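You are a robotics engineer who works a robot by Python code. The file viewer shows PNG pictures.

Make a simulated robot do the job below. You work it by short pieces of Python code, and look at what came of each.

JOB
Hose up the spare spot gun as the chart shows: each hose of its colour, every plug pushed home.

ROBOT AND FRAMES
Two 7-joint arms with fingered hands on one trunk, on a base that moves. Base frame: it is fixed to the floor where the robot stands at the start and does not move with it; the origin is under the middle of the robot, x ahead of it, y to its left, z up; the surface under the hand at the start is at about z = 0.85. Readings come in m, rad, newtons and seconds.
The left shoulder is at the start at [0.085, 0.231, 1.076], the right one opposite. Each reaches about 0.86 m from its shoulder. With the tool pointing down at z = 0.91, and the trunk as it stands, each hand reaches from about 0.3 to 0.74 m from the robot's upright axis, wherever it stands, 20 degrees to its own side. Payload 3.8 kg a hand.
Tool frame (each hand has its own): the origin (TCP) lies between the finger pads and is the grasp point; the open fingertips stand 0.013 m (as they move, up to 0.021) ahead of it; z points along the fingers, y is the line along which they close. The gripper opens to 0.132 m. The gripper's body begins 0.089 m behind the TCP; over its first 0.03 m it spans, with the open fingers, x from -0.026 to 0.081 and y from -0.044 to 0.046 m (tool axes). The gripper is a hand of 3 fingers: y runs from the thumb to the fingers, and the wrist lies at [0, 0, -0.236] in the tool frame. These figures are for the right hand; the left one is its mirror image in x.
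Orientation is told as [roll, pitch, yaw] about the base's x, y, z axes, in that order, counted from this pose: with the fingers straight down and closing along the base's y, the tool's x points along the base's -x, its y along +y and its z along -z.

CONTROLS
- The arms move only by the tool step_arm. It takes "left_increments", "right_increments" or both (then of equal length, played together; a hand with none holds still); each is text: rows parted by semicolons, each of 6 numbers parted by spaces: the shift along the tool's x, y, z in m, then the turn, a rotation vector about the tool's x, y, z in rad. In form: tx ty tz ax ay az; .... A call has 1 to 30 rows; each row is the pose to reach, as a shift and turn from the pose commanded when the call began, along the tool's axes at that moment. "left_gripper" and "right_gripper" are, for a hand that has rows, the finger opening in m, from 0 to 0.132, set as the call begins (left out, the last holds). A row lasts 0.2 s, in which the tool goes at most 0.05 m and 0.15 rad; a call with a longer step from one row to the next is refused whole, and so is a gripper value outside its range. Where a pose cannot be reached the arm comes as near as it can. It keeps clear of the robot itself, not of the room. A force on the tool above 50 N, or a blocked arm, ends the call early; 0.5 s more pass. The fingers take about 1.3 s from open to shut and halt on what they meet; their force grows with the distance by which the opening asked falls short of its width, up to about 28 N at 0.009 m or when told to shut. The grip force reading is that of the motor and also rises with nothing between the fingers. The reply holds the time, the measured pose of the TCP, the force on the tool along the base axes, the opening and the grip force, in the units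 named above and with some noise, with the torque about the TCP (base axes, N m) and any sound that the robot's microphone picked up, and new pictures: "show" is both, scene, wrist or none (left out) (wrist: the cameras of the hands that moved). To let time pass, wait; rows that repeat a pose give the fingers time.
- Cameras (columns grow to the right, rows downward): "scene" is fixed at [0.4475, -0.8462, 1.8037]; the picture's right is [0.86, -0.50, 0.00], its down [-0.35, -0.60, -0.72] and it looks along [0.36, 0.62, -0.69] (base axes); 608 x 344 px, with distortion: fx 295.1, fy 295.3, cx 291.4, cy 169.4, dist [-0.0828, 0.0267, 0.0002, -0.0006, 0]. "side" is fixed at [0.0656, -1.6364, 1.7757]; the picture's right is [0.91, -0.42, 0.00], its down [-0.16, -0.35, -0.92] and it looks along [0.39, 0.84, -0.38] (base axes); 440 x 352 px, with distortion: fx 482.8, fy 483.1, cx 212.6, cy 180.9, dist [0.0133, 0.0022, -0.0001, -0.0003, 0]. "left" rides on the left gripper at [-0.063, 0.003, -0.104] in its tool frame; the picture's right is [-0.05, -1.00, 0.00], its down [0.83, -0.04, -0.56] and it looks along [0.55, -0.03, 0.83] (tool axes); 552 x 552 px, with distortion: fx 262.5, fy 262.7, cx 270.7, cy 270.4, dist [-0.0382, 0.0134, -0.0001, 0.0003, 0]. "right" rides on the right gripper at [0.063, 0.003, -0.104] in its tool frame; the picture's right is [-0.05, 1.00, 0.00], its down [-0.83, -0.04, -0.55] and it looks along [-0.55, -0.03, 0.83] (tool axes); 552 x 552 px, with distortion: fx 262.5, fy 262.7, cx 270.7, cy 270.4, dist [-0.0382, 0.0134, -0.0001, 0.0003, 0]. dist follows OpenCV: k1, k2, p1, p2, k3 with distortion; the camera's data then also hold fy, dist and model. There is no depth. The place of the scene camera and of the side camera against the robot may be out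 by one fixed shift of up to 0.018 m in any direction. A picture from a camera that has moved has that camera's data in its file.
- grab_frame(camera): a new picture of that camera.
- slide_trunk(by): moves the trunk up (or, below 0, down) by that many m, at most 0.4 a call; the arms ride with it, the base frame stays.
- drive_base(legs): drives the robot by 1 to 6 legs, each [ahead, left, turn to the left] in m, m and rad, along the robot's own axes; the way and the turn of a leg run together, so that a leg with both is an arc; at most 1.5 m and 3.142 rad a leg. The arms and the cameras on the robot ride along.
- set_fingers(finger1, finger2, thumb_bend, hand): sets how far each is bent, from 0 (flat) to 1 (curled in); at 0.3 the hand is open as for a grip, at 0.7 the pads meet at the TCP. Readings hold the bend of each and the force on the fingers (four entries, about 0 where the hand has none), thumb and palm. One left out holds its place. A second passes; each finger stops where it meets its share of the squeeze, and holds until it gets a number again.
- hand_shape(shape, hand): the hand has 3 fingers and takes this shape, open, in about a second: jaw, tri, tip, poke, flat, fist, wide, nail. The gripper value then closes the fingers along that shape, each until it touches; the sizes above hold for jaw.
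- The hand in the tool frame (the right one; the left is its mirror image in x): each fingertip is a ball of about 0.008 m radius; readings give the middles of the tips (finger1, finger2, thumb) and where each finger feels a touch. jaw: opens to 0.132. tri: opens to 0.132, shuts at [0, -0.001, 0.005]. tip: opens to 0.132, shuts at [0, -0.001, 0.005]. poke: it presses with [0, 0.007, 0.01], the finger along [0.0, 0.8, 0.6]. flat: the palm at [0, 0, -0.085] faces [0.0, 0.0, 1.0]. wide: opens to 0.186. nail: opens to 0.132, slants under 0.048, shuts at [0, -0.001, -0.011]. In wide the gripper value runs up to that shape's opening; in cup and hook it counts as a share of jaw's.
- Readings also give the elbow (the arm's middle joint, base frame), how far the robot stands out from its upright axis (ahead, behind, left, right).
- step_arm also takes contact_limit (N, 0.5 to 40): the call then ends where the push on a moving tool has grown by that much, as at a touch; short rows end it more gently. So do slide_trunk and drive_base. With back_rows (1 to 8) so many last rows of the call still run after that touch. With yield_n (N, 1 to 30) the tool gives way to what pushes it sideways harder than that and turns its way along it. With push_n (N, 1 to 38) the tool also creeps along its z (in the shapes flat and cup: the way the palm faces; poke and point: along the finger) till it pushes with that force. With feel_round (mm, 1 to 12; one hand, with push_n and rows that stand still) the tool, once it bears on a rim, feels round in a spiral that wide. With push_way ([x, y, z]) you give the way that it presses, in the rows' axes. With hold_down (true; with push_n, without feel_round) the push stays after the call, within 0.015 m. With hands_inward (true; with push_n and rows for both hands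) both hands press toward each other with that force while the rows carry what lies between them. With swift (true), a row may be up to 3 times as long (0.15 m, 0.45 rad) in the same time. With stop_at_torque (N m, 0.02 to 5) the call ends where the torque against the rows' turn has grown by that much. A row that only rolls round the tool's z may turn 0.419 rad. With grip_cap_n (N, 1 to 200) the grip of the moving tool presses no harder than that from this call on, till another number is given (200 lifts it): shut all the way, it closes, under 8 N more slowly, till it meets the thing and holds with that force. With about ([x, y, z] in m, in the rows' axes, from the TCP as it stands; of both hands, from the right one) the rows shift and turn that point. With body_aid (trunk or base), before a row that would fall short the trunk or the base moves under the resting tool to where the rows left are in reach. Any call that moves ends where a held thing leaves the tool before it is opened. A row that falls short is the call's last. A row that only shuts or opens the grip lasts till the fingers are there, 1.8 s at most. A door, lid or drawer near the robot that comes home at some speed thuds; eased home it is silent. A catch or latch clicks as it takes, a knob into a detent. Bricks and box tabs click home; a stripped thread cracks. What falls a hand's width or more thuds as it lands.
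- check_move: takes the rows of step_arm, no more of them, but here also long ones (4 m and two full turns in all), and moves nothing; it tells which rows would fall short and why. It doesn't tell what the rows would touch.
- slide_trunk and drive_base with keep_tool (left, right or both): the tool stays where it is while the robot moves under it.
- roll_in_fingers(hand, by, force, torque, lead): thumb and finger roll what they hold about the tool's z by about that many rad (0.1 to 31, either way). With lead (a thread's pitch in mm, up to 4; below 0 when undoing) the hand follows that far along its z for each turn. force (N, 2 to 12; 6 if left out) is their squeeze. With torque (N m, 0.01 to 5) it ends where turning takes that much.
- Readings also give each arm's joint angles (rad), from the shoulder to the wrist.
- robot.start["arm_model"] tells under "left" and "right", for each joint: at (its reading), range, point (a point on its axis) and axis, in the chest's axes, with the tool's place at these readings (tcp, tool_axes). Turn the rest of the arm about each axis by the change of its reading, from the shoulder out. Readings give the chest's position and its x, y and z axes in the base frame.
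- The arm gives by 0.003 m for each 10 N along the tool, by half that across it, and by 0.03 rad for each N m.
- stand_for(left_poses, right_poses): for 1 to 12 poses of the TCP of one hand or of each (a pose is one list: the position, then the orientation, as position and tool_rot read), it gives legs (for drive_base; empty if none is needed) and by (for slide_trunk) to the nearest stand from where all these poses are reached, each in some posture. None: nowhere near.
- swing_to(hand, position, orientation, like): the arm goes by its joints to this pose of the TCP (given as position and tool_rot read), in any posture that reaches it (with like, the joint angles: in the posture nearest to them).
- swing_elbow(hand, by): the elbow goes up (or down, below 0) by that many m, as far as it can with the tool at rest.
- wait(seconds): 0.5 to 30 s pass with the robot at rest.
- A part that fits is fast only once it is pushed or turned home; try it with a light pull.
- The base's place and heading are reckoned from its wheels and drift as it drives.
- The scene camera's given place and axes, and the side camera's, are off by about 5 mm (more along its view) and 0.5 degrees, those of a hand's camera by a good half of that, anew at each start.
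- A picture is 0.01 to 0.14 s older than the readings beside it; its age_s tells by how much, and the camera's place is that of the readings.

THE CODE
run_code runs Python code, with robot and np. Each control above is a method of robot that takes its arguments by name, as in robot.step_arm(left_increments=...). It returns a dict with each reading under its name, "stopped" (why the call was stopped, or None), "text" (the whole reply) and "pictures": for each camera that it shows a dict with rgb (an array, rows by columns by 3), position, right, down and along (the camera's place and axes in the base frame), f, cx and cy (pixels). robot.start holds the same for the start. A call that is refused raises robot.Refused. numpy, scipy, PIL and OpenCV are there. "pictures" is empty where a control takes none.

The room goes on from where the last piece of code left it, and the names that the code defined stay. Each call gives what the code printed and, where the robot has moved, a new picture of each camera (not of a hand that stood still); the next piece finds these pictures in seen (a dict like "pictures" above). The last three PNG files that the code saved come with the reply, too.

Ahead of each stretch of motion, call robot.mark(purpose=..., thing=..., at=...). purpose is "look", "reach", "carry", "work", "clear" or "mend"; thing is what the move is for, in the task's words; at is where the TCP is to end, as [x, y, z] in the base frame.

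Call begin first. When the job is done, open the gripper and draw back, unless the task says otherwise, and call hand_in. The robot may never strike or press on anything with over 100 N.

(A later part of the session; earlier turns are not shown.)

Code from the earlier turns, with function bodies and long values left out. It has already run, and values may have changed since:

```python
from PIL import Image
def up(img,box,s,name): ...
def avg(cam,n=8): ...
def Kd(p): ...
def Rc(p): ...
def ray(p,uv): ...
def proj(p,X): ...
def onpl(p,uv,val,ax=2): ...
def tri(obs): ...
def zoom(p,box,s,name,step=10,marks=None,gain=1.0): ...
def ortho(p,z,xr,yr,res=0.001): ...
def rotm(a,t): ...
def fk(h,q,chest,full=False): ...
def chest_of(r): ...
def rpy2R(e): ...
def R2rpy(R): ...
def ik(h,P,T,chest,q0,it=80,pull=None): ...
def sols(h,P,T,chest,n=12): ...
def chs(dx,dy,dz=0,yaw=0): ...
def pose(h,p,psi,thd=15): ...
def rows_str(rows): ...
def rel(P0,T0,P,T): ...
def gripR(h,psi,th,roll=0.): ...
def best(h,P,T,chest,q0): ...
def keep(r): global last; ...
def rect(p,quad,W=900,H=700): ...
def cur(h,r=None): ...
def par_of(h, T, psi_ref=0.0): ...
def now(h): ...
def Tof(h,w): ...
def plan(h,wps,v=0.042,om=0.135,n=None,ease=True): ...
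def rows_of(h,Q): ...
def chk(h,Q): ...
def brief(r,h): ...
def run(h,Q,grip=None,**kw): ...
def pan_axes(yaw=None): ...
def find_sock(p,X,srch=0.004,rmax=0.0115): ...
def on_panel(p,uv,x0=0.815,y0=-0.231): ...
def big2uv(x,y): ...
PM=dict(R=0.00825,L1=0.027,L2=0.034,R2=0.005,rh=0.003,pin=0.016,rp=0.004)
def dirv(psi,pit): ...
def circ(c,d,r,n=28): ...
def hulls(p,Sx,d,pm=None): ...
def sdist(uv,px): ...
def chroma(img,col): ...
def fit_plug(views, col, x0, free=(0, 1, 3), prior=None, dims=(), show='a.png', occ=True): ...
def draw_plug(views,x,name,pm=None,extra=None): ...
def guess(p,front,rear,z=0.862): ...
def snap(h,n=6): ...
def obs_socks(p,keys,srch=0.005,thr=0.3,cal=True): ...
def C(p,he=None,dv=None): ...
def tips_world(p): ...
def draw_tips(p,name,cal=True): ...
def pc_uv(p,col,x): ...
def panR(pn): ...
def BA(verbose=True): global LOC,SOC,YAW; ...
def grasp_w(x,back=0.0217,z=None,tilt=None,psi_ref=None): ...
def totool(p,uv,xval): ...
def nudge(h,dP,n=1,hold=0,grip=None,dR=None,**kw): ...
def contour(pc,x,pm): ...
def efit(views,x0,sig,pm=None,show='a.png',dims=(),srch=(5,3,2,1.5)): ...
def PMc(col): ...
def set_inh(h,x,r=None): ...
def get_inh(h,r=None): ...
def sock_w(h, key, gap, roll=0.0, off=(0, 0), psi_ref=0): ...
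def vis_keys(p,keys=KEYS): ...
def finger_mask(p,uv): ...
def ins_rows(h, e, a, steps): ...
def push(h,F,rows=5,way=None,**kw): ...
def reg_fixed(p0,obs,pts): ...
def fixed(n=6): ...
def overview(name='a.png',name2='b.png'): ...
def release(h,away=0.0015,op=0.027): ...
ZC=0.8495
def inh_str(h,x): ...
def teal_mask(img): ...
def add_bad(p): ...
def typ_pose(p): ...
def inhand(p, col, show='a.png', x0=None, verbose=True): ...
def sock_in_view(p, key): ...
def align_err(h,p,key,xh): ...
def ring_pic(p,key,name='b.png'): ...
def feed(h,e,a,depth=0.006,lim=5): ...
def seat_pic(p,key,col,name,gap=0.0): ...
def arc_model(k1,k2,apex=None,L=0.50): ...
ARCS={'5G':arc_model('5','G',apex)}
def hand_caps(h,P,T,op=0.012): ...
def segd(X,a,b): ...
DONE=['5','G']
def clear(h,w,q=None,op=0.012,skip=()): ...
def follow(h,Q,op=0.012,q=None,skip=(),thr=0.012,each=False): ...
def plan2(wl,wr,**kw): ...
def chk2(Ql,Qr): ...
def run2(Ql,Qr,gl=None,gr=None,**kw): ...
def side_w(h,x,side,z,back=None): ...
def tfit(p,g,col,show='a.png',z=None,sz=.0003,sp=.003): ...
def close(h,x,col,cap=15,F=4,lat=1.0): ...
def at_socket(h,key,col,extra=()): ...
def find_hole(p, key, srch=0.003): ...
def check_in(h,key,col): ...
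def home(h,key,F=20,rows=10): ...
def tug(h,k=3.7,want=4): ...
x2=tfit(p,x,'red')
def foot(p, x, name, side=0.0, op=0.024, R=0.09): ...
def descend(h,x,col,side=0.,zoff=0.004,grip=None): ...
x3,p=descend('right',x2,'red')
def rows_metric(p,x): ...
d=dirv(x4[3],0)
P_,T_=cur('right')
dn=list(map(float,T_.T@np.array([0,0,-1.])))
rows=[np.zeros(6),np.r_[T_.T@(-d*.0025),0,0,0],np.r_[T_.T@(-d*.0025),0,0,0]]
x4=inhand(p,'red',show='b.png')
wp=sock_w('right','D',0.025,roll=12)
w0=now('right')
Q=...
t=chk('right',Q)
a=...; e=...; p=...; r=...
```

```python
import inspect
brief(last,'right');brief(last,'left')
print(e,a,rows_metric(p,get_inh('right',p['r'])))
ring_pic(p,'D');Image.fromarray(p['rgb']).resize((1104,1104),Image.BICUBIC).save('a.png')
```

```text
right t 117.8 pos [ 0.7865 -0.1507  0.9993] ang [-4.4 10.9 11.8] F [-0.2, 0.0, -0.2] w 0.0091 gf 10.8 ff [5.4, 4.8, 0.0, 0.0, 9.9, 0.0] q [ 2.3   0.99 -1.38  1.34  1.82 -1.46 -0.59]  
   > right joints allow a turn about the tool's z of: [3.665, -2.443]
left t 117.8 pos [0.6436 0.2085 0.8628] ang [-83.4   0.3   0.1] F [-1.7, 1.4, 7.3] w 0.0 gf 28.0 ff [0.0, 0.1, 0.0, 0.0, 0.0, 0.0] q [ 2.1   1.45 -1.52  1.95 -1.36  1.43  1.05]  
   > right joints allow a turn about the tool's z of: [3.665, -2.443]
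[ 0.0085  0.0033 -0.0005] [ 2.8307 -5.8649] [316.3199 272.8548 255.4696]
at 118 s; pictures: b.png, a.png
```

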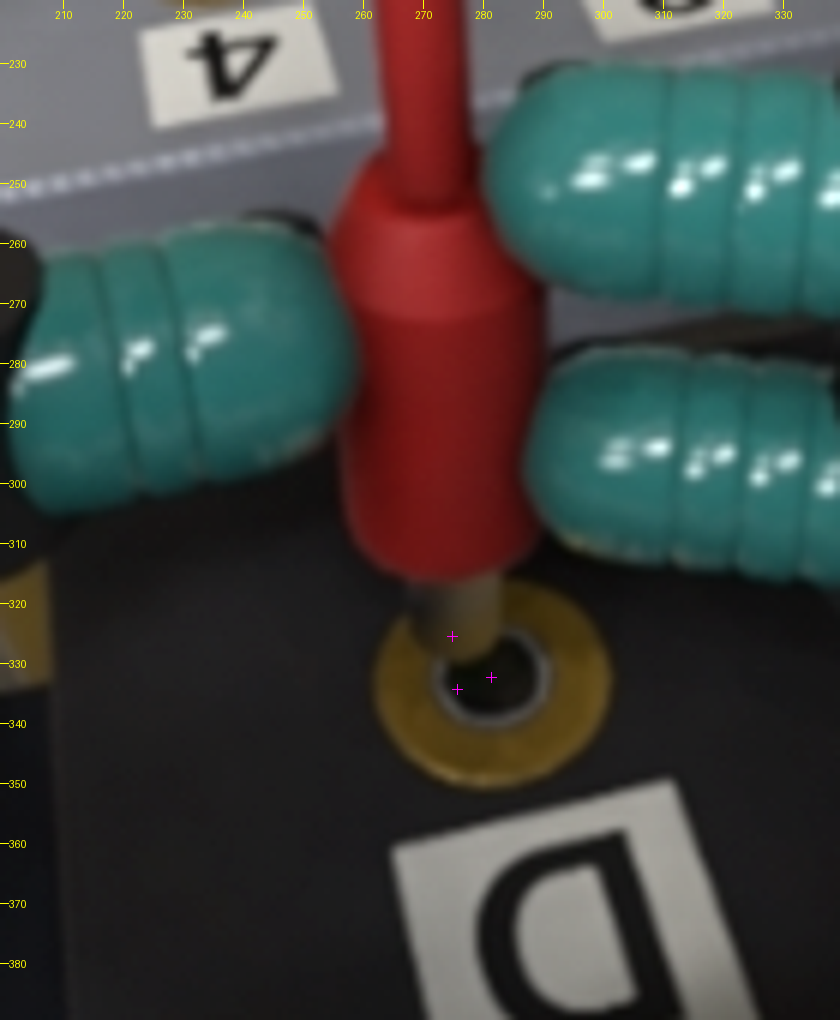

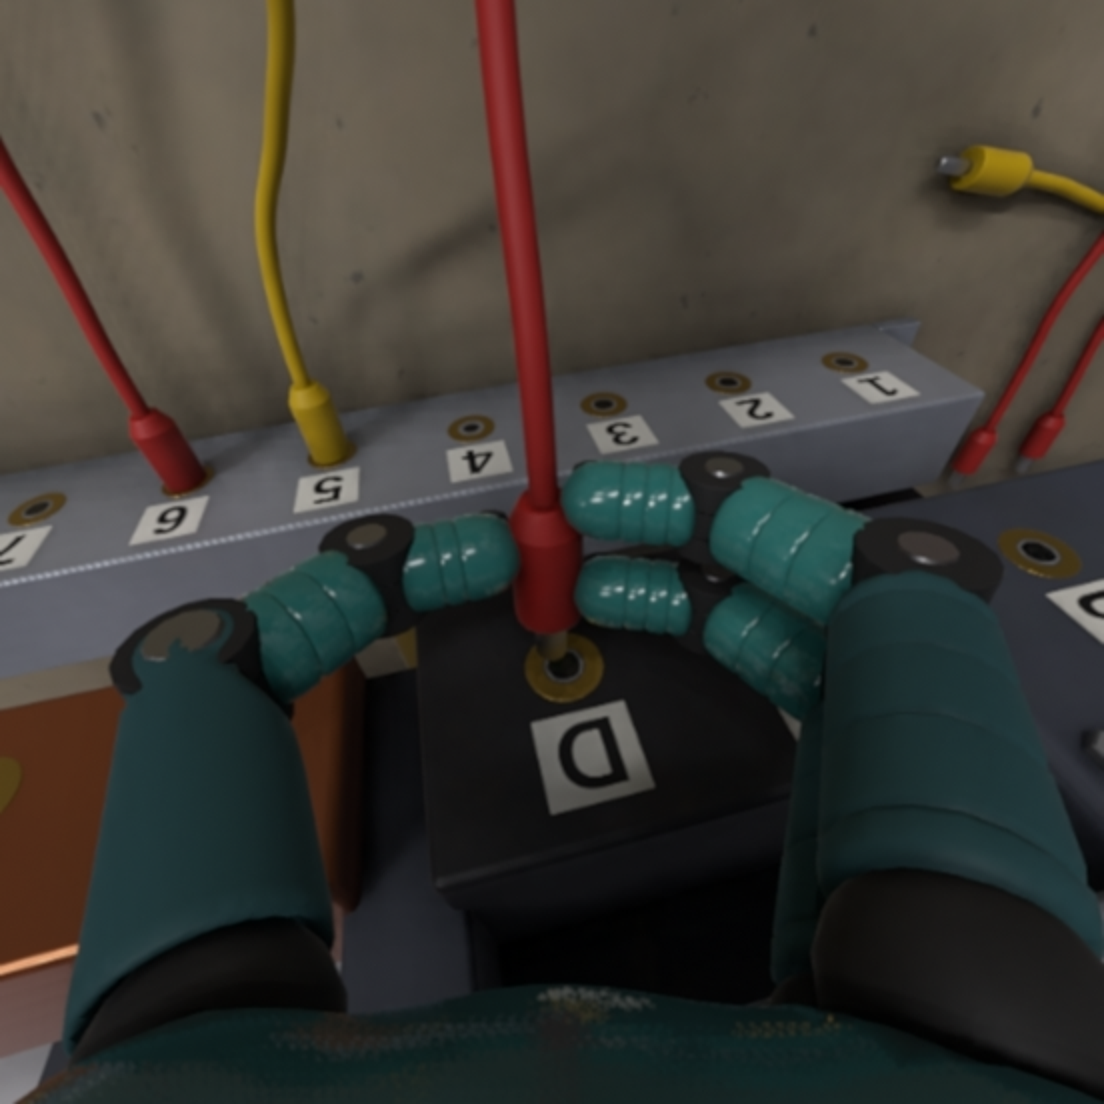

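```python
robot.mark(purpose='work',thing='red hose plug into socket D',at=[0.811,-0.149,0.999])
feed('right',e,a*np.array([1,0.6]),depth=0.0085)
p,e,a=check_in('right','D','red')
```

```text
right t 120.2 pos [ 0.8004 -0.1507  1.0006] ang [-2.8  7.6 12.2] F [1.0, 0.8, -1.3] w 0.009 gf 14.9 ff [6.7, 5.5, 0.0, 0.0, 12.0, 0.0] q [ 2.29  0.92 -1.37  1.16  1.86 -1.53 -0.72] STOP stopped in row 6 (right hand): the force on the tool changed by as much as was asked; the commanded pose now lies on the row's line, as far along as the tool got
   > right joints allow a turn about the tool's z of: [3.84, -2.269]
   > stopped in row 6 (right hand): the force on the tool changed by as much as was asked; the commanded pose now lies on the row's line, as far along as the tool got
in hand: ahead 0.0169 side 0.0009 up 0.0110 yaw -2.3 pitch 1.2 rms 0.20 [35]
ring [274.1 315.6] 0.15 err [-0.006   0.0006  0.0007] [1.4798 1.7066]
at 120 s; pictures: scene, right, side, b.png
```

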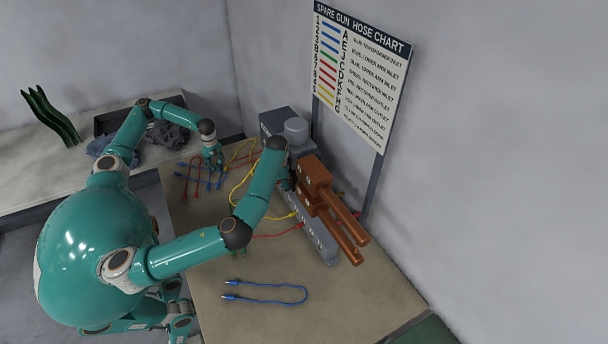

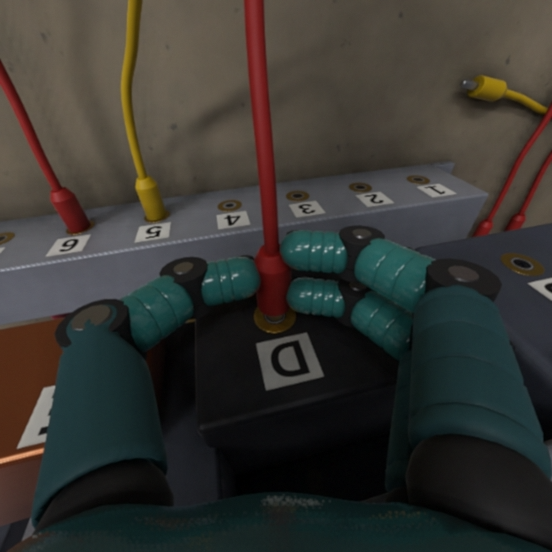

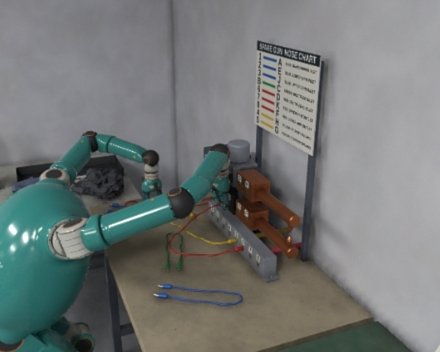

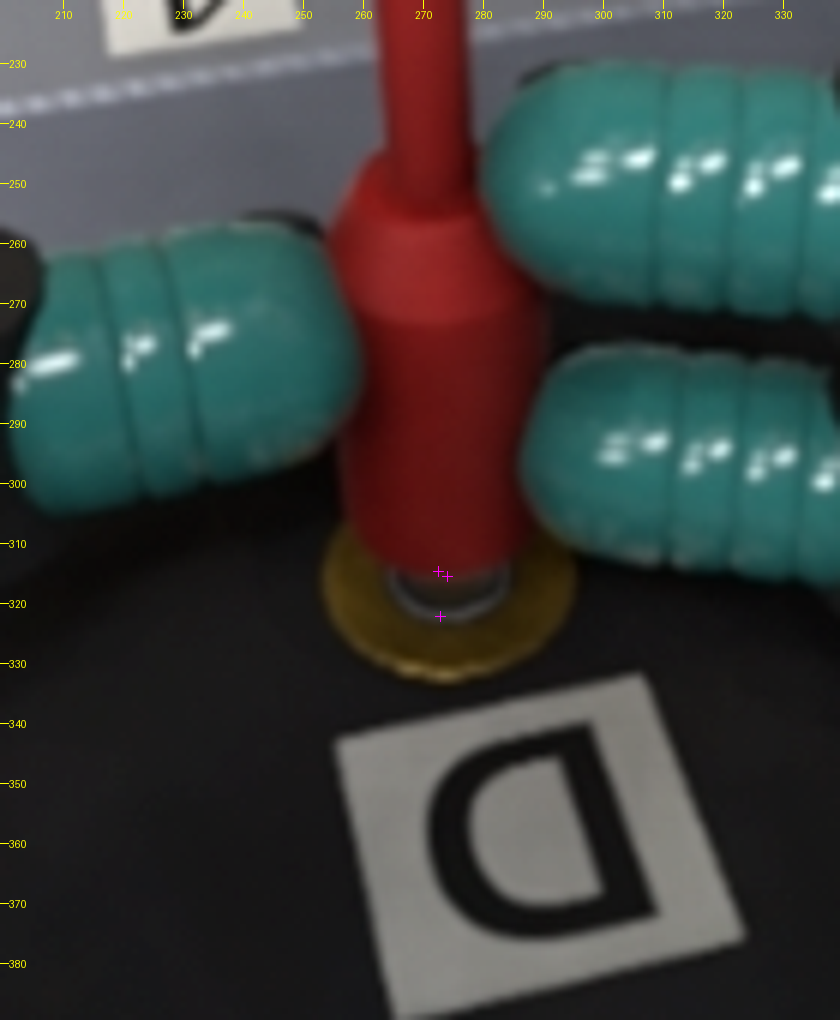

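```python
r,p=home('right','D')
print([ (k,v) for k,v in r.items() if 'hear' in k or 'sound' in k])
```

```text
right t 122.3 pos [ 0.8124 -0.1503  1.0025] ang [-2.4  7.4 12. ] F [-17.7, -1.9, -0.5] w 0.0091 gf 15.1 ff [9.0, 5.6, 0.0, 0.0, 14.6, 0.0] q [ 2.29  0.87 -1.36  1.07  1.86 -1.55 -0.78]  
   > right joints allow a turn about the tool's z of: [3.84, -2.094]
   > heard: snap
[-11.58, -0.67, -0.14] [0.0, -0.2, -0.04] [[0.0086, 0.0059, -0.0096], [-0.0111, 0.0065, -0.0089], [-0.0007, -0.0085, -0.0108]]
[('heard', 'snap')]
at 122 s; pictures: scene, right, side, b.png
```

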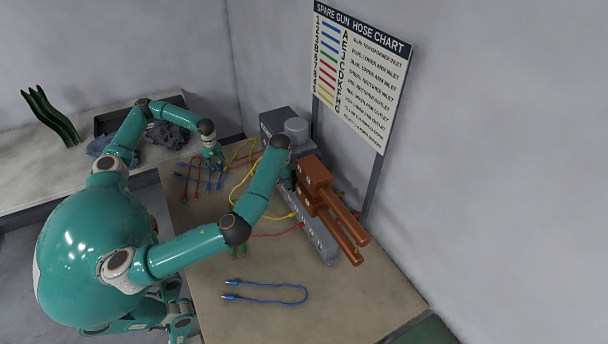

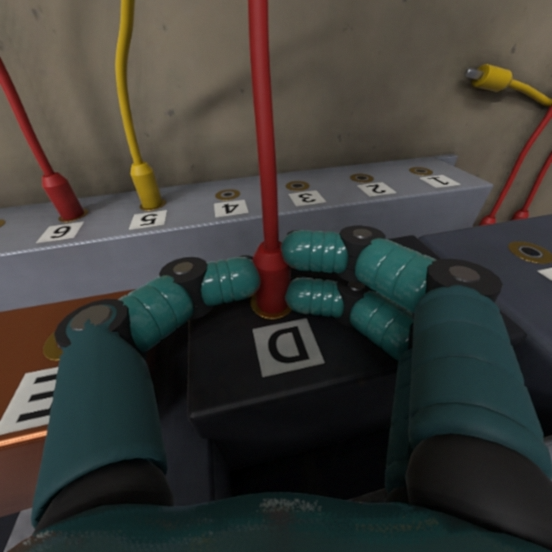

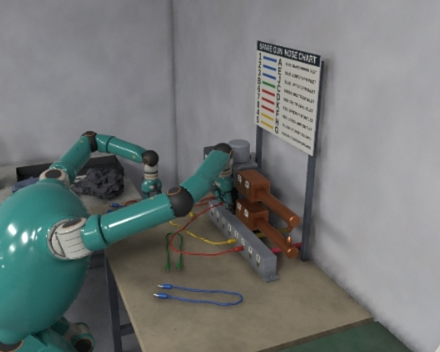

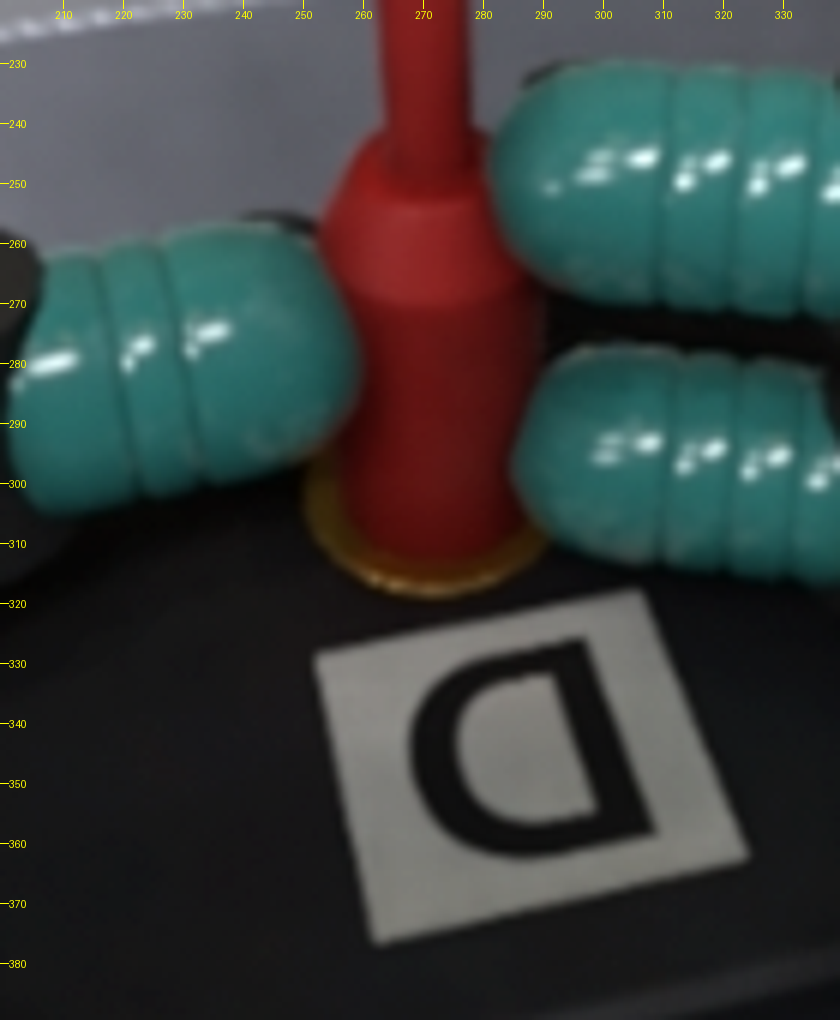

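```python
F2=tug('right',k=2.3)
```

```text
right t 123.3 pos [ 0.8106 -0.151   1.0025] ang [-2.7  7.5 12.1] F [0.3, 0.9, -0.1] w 0.0091 gf 10.9 ff [5.1, 4.6, 0.0, 0.0, 9.1, 0.0] q [ 2.28  0.89 -1.36  1.1   1.86 -1.54 -0.76]  
   > right joints allow a turn about the tool's z of: [3.84, -2.269]
pull 0.2 N, stiffness 1.9
at 123 s; pictures: scene, side, b.png
```

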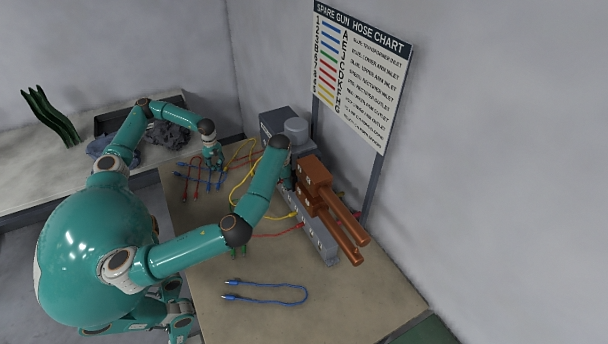

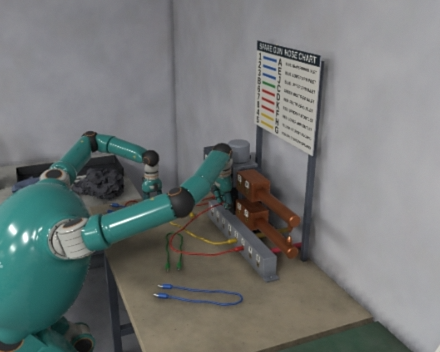

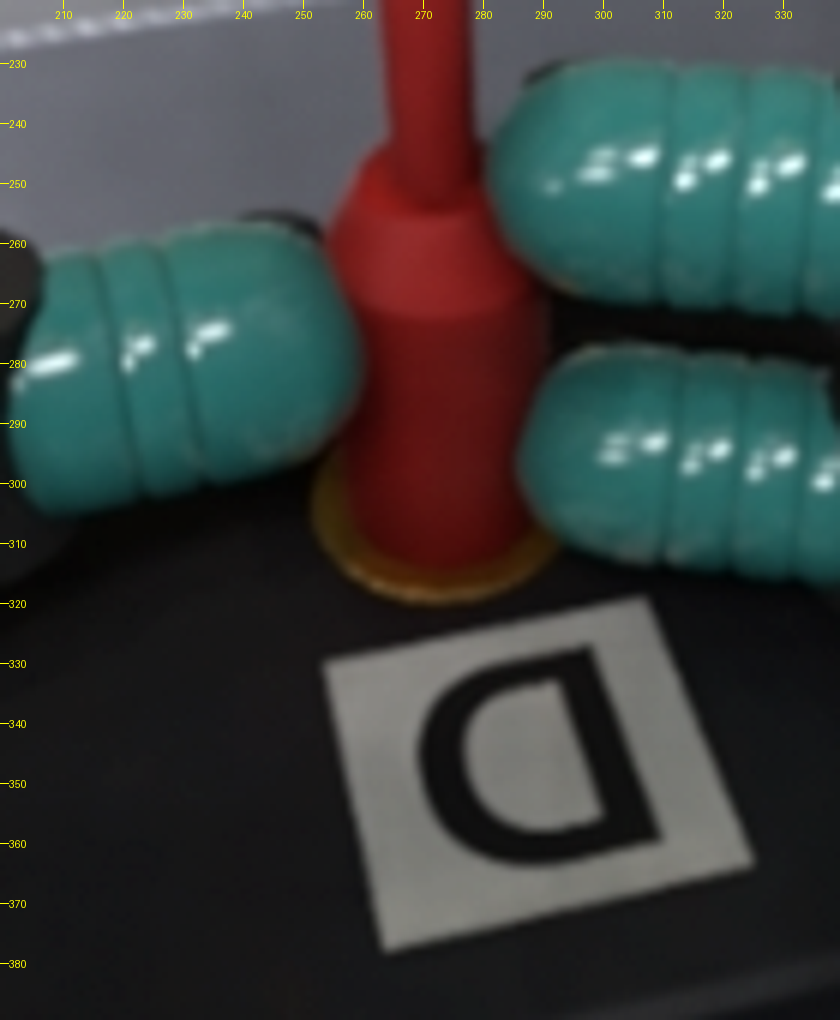

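```python
F2=tug('right',k=1.9,want=3.8)
if F2>2.5:
    robot.mark(purpose='clear',thing='red hose plug in D',at=[0.811,-0.151,1.002])
    release('right',away=0.0015,op=0.024)
    DONE.append('D');ARCS['6D']=arc_model('6','D',apex=np.array([0.56,-0.22,0.91]))
    p=snap('right');zoom(p,(200,220,340,390),6,'c.png',gain=1.4)
a_,b_=overview('a.png','b.png')
```

```text
right t 124.3 pos [ 0.81   -0.1509  1.001 ] ang [-2.7  7.7 12.2] F [6.4, 0.4, 0.9] w 0.0091 gf 14.7 ff [5.7, 6.3, 0.0, 0.0, 11.7, 0.0] q [ 2.28  0.89 -1.36  1.11  1.85 -1.54 -0.75]  
   > right joints allow a turn about the tool's z of: [3.84, -2.269]
pull 6.4 N, stiffness 3.3
right t 125.3 pos [ 0.8076 -0.1509  1.0018] ang [-2.6  7.6 12.1] F [-0.2, -0.4, -0.4] w 0.0203 gf 0.1 ff [0.0, 0.0, 0.1, 0.0, 0.0, 0.1] q [ 2.28  0.89 -1.36  1.11  1.85 -1.54 -0.75]  
   > right joints allow a turn about the tool's z of: [3.84, -2.269]
at 125 s; pictures: scene, right, side, c.png, a.png, b.png
```

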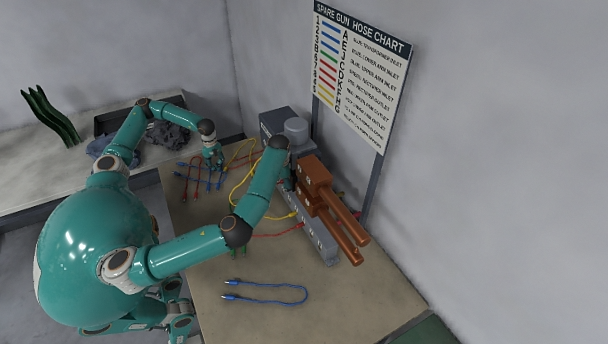

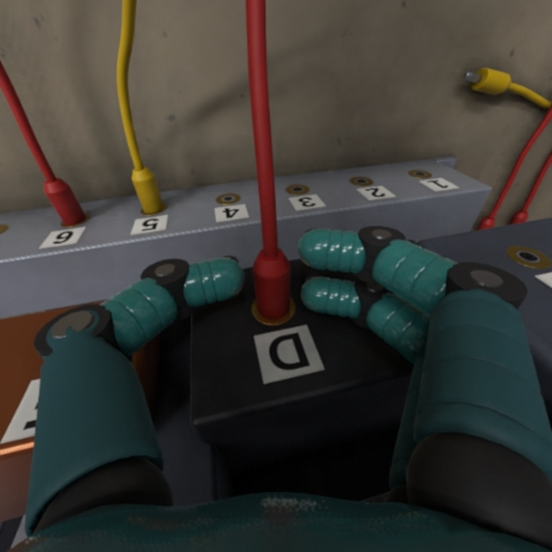

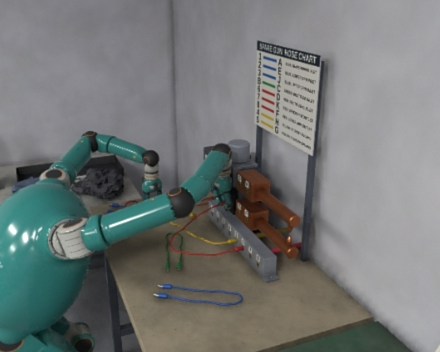

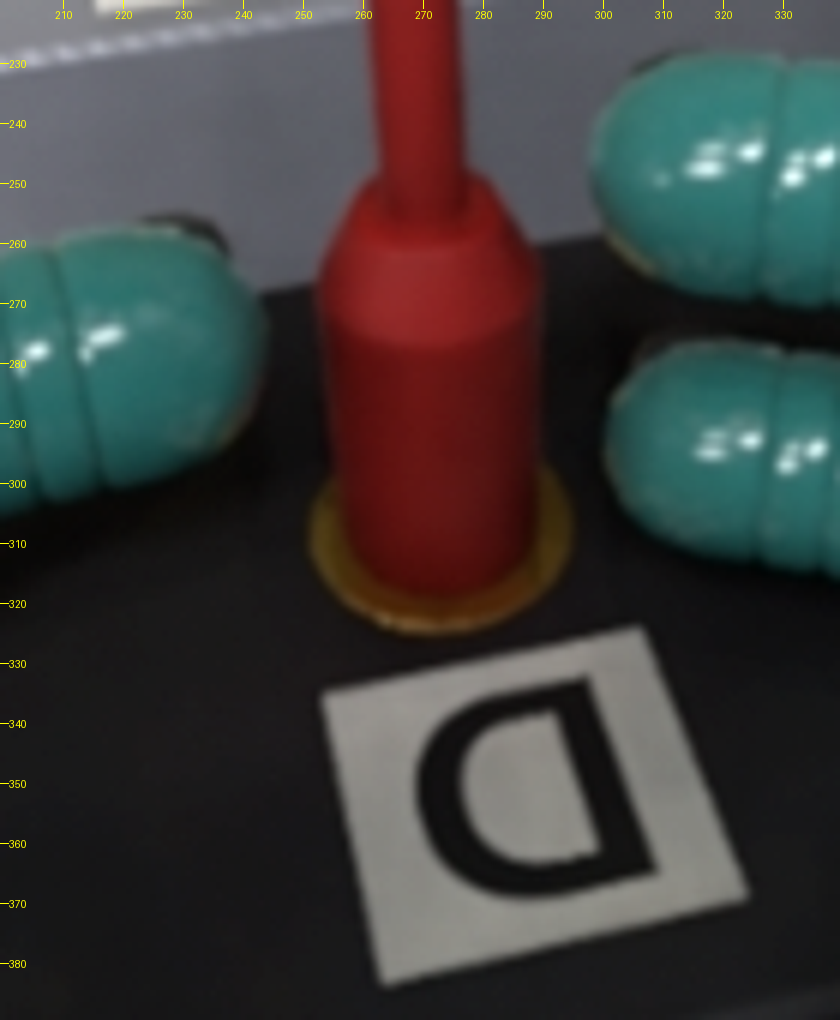

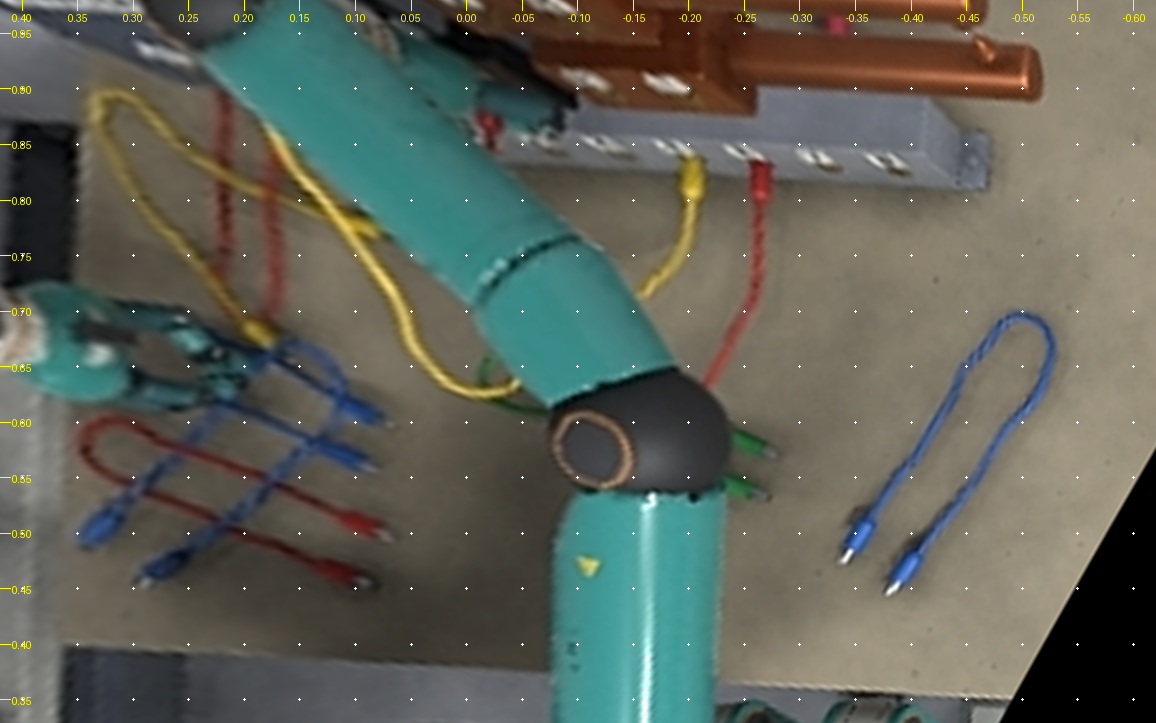

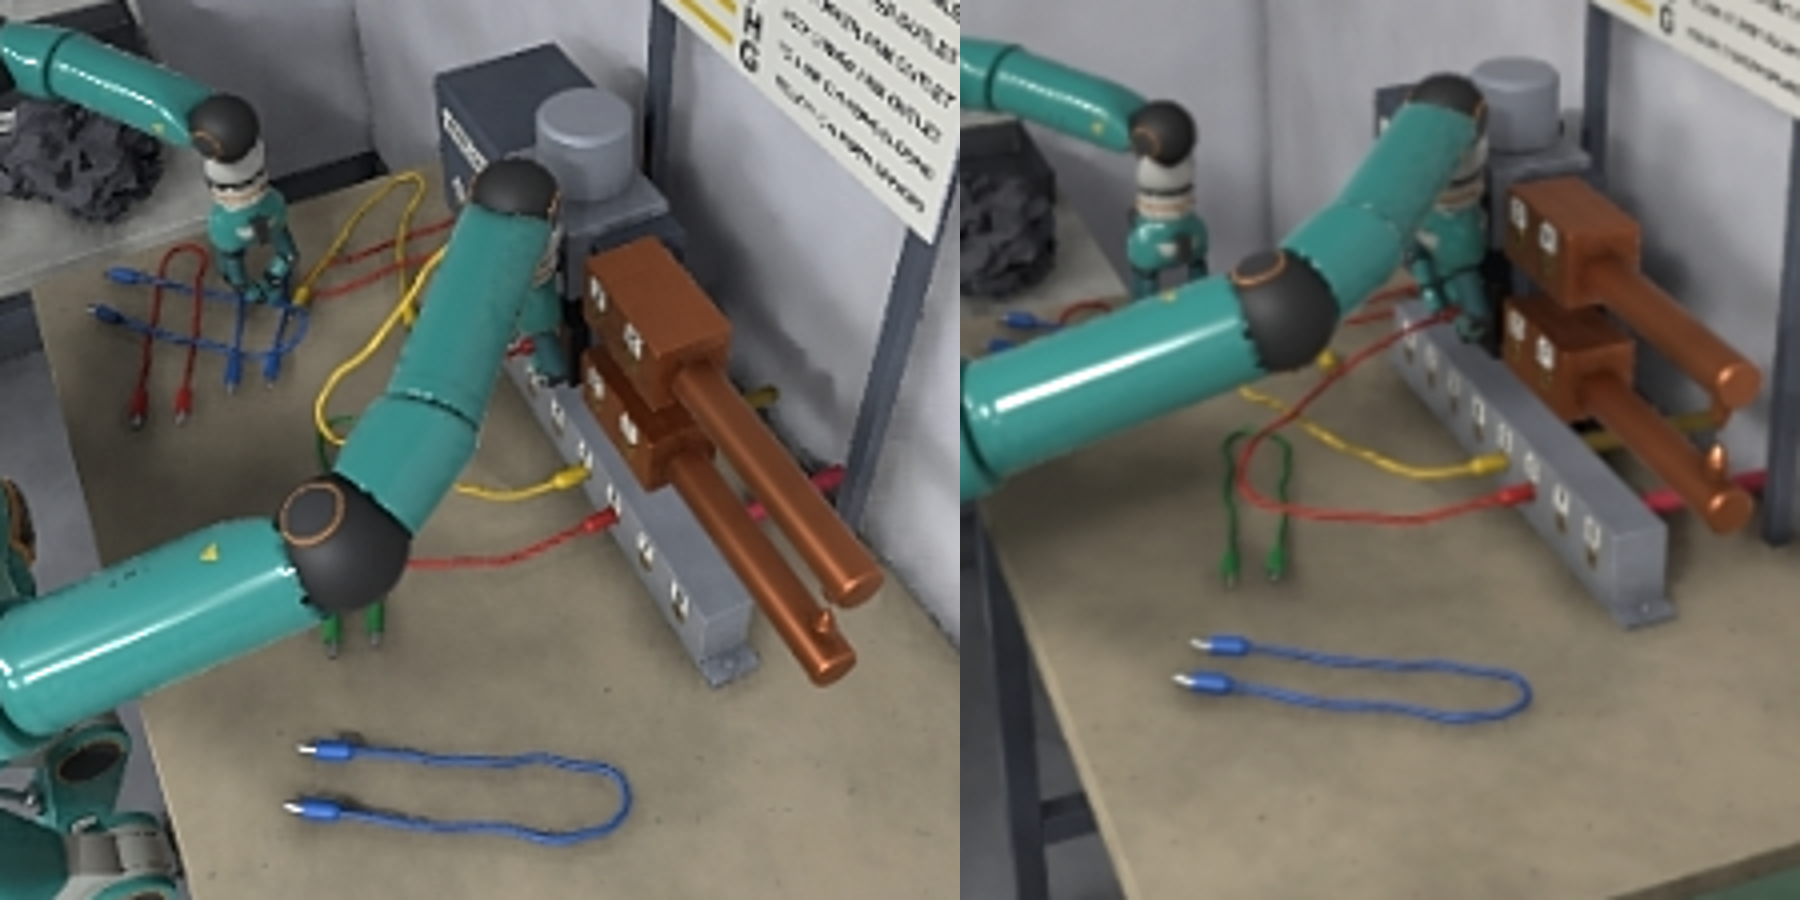

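```python
pl=snap('left');Image.fromarray(np.clip(pl['rgb']*1.4,0,255).astype(np.uint8)).resize((1104,1104),Image.BICUBIC).save('a.png')
q=dict(C(pl));q['rgb']=np.clip(pl['rgb']*1.5,0,255).astype(np.uint8)
ortho(q,0.855,(0.45,0.95),(0.0,0.42),0.0005).save('b.png')
print(last['trunk travel'],last['chest position'],last['chest axes'])
for k in ARCS: print(k,ARCS[k][::6].round(3).tolist())
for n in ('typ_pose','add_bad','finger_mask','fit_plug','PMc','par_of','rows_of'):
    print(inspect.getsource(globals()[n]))
```

```text
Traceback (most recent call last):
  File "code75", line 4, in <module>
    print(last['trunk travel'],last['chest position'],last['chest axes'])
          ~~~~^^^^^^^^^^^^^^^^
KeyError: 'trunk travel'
at 125 s; pictures: a.png, b.png
```

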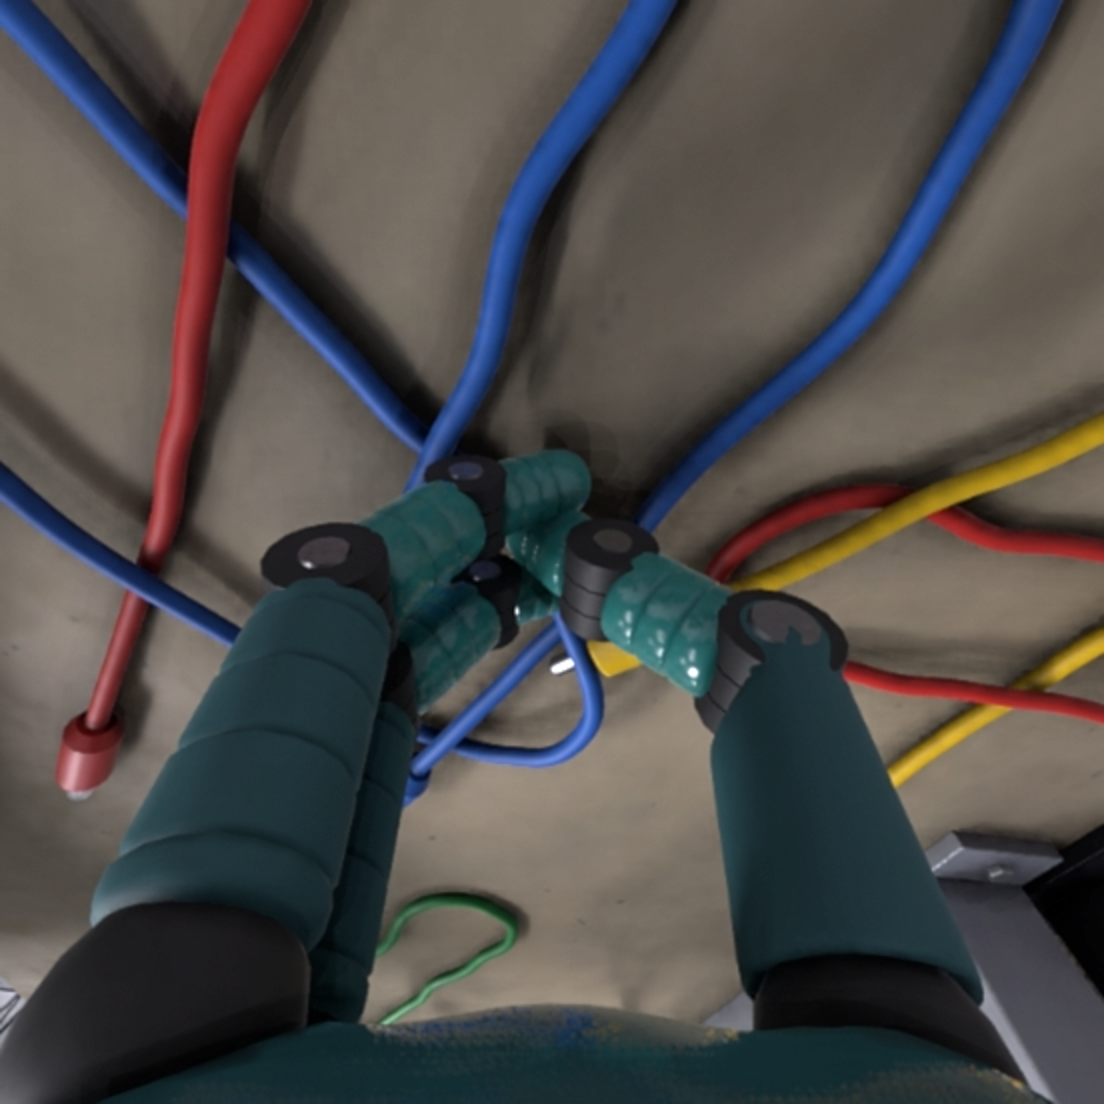

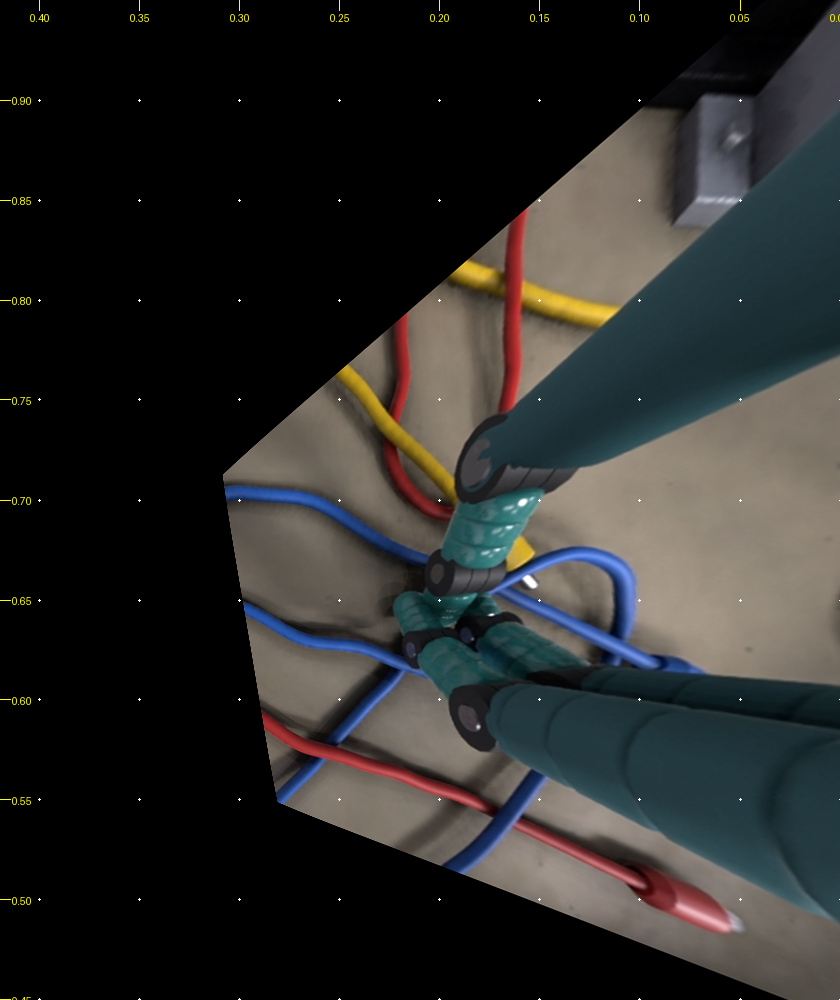

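```python
wr=[[0.795,-0.158,1.037,-3,10,12],[0.72,-0.235,1.06,-12,10,10],[0.58,-0.29,1.06,-50,10,3],[0.47,-0.27,1.03,-95,10,0]]
wl=[[0.644,0.208,0.895,-85,1,0],[0.665,0.197,0.925,-110,6,0],[0.685,0.183,0.93,-138,10,0]]
Ql,Qr=plan2(wl,wr);print(len(Ql))
follow('right',Qr,op=0.024,skip=('D',),each=True)
follow('left',Ql)
print(chk2(Ql,Qr))
```

```text
16
0 [ 0.801 -0.154  1.025 -2.734  9.343 12.062] {'panel': (np.float64(0.008), 'tip')}
1 [ 0.778 -0.175  1.048 -4.336 10.    11.692] {}
2 [ 0.752 -0.205  1.056 -7.339 10.    11.014] {}
3 [  0.723  -0.233   1.06  -11.449  10.     10.117] {}
4 [  0.689  -0.253   1.06  -18.078  10.      8.685] {}
5 [  0.66   -0.267   1.06  -25.371  10.      7.13 ] {}
6 [  0.634  -0.278   1.06  -32.684  10.      5.668] {}
7 [  0.61   -0.286   1.06  -40.026  10.      4.358] {}
8 [  0.588  -0.29    1.06  -47.406  10.      3.288] {}
9 [  0.566  -0.29    1.06  -54.824  10.      2.524] {}
10 [  0.545  -0.29    1.057 -62.248  10.      1.819] {}
11 [  0.526  -0.288   1.053 -69.678  10.      1.182] {}
12 [  0.507  -0.286   1.047 -77.116  10.      0.648] {}
13 [  0.491  -0.281   1.04  -84.563  10.      0.253] {}
14 [  0.475  -0.274   1.033 -92.017  10.      0.032] {}
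15 [  0.47  -0.27   1.03 -95.    10.    -0.  ] {}
closest: {'panel': (0.008, 'tip', 0)} q [ 2.67  1.49 -1.45  2.32  2.27 -1.81  1.5 ] ik err 0.0002
closest: {} q [ 2.13  1.3  -1.39  1.58 -1.16  1.64 -0.07] ik err 0.0000
every row is in reach
left fingertips at the last pose, as now bent (base frame): [[0.694, 0.19, 0.921], [0.681, 0.17, 0.927], [0.685, 0.184, 0.926]]
right fingertips at the last pose, as now bent (base frame): [[0.491, -0.258, 1.039], [0.491, -0.281, 1.043], [0.452, -0.266, 1.042]]
at 125 s; pictures: scene, side
```

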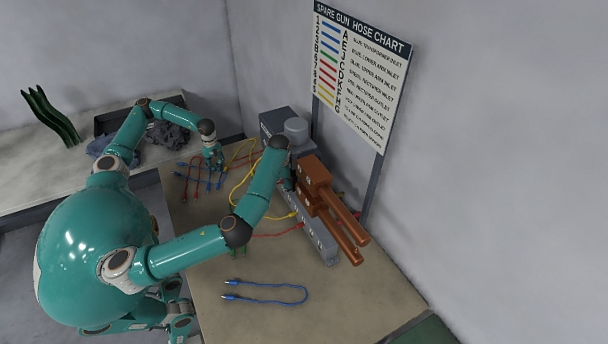

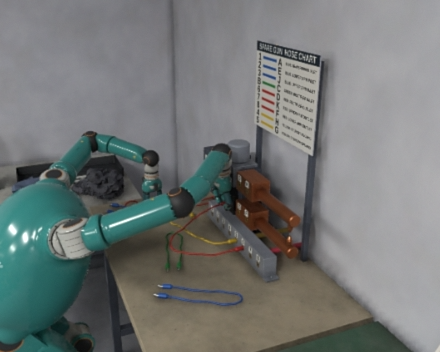

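```python
wr=[[0.795,-0.158,1.037,-3,10,12],[0.72,-0.235,1.06,-12,10,10],[0.60,-0.29,1.06,-50,10,3],[0.52,-0.29,1.03,-90,10,0]]
Ql,Qr=plan2(wl,wr)
robot.mark(purpose='reach',thing='second yellow hose, near plug',at=[0.685,0.183,0.93])
run2(Ql,Qr)
keep(robot.hand_shape(shape='nail',hand='left'));brief(last,'left')
pl=snap('left');Image.fromarray(np.clip(pl['rgb']*1.4,0,255).astype(np.uint8)).resize((1104,1104),Image.BICUBIC).save('a.png')
a_,b_=overview('b.png','c.png')
```

```text
left t 128.9 pos [0.6841 0.1839 0.9255] ang [-137.8    9.6   -0.2] F [0.0, -0.1, -0.4] w 0.0 gf 28.0 ff [0.1, 0.1, 0.1, 0.1, 0.1, 0.1] q [ 2.1   1.3  -1.37  1.6  -1.18  1.64 -0.05]  
   > left joints allow a turn about the tool's z of: [2.967, -3.142]
   > right joints allow a turn about the tool's z of: [1.745, -4.363]
right t 128.9 pos [ 0.5232 -0.2896  1.0316] ang [-89.9  10.1   0.1] F [-0.3, -0.1, 0.2] w 0.0237 gf 0.0 ff [0.0, 0.1, 0.0, 0.0, 0.0, 0.0] q [ 2.58  1.5  -1.45  2.19  2.14 -1.85  1.26]  
   > left joints allow a turn about the tool's z of: [2.967, -3.142]
   > right joints allow a turn about the tool's z of: [1.745, -4.363]
left t 129.9 pos [0.6841 0.1839 0.9256] ang [-137.8    9.6   -0.2] F [0.2, 0.1, 0.4] w 0.1237 gf 0.1 ff [0.1, 0.1, 0.0, 0.1, 0.0, 0.0] q [ 2.1   1.3  -1.37  1.6  -1.18  1.64 -0.05]
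at 130 s; pictures: scene, right, left, side, a.png, b.png, c.png
```

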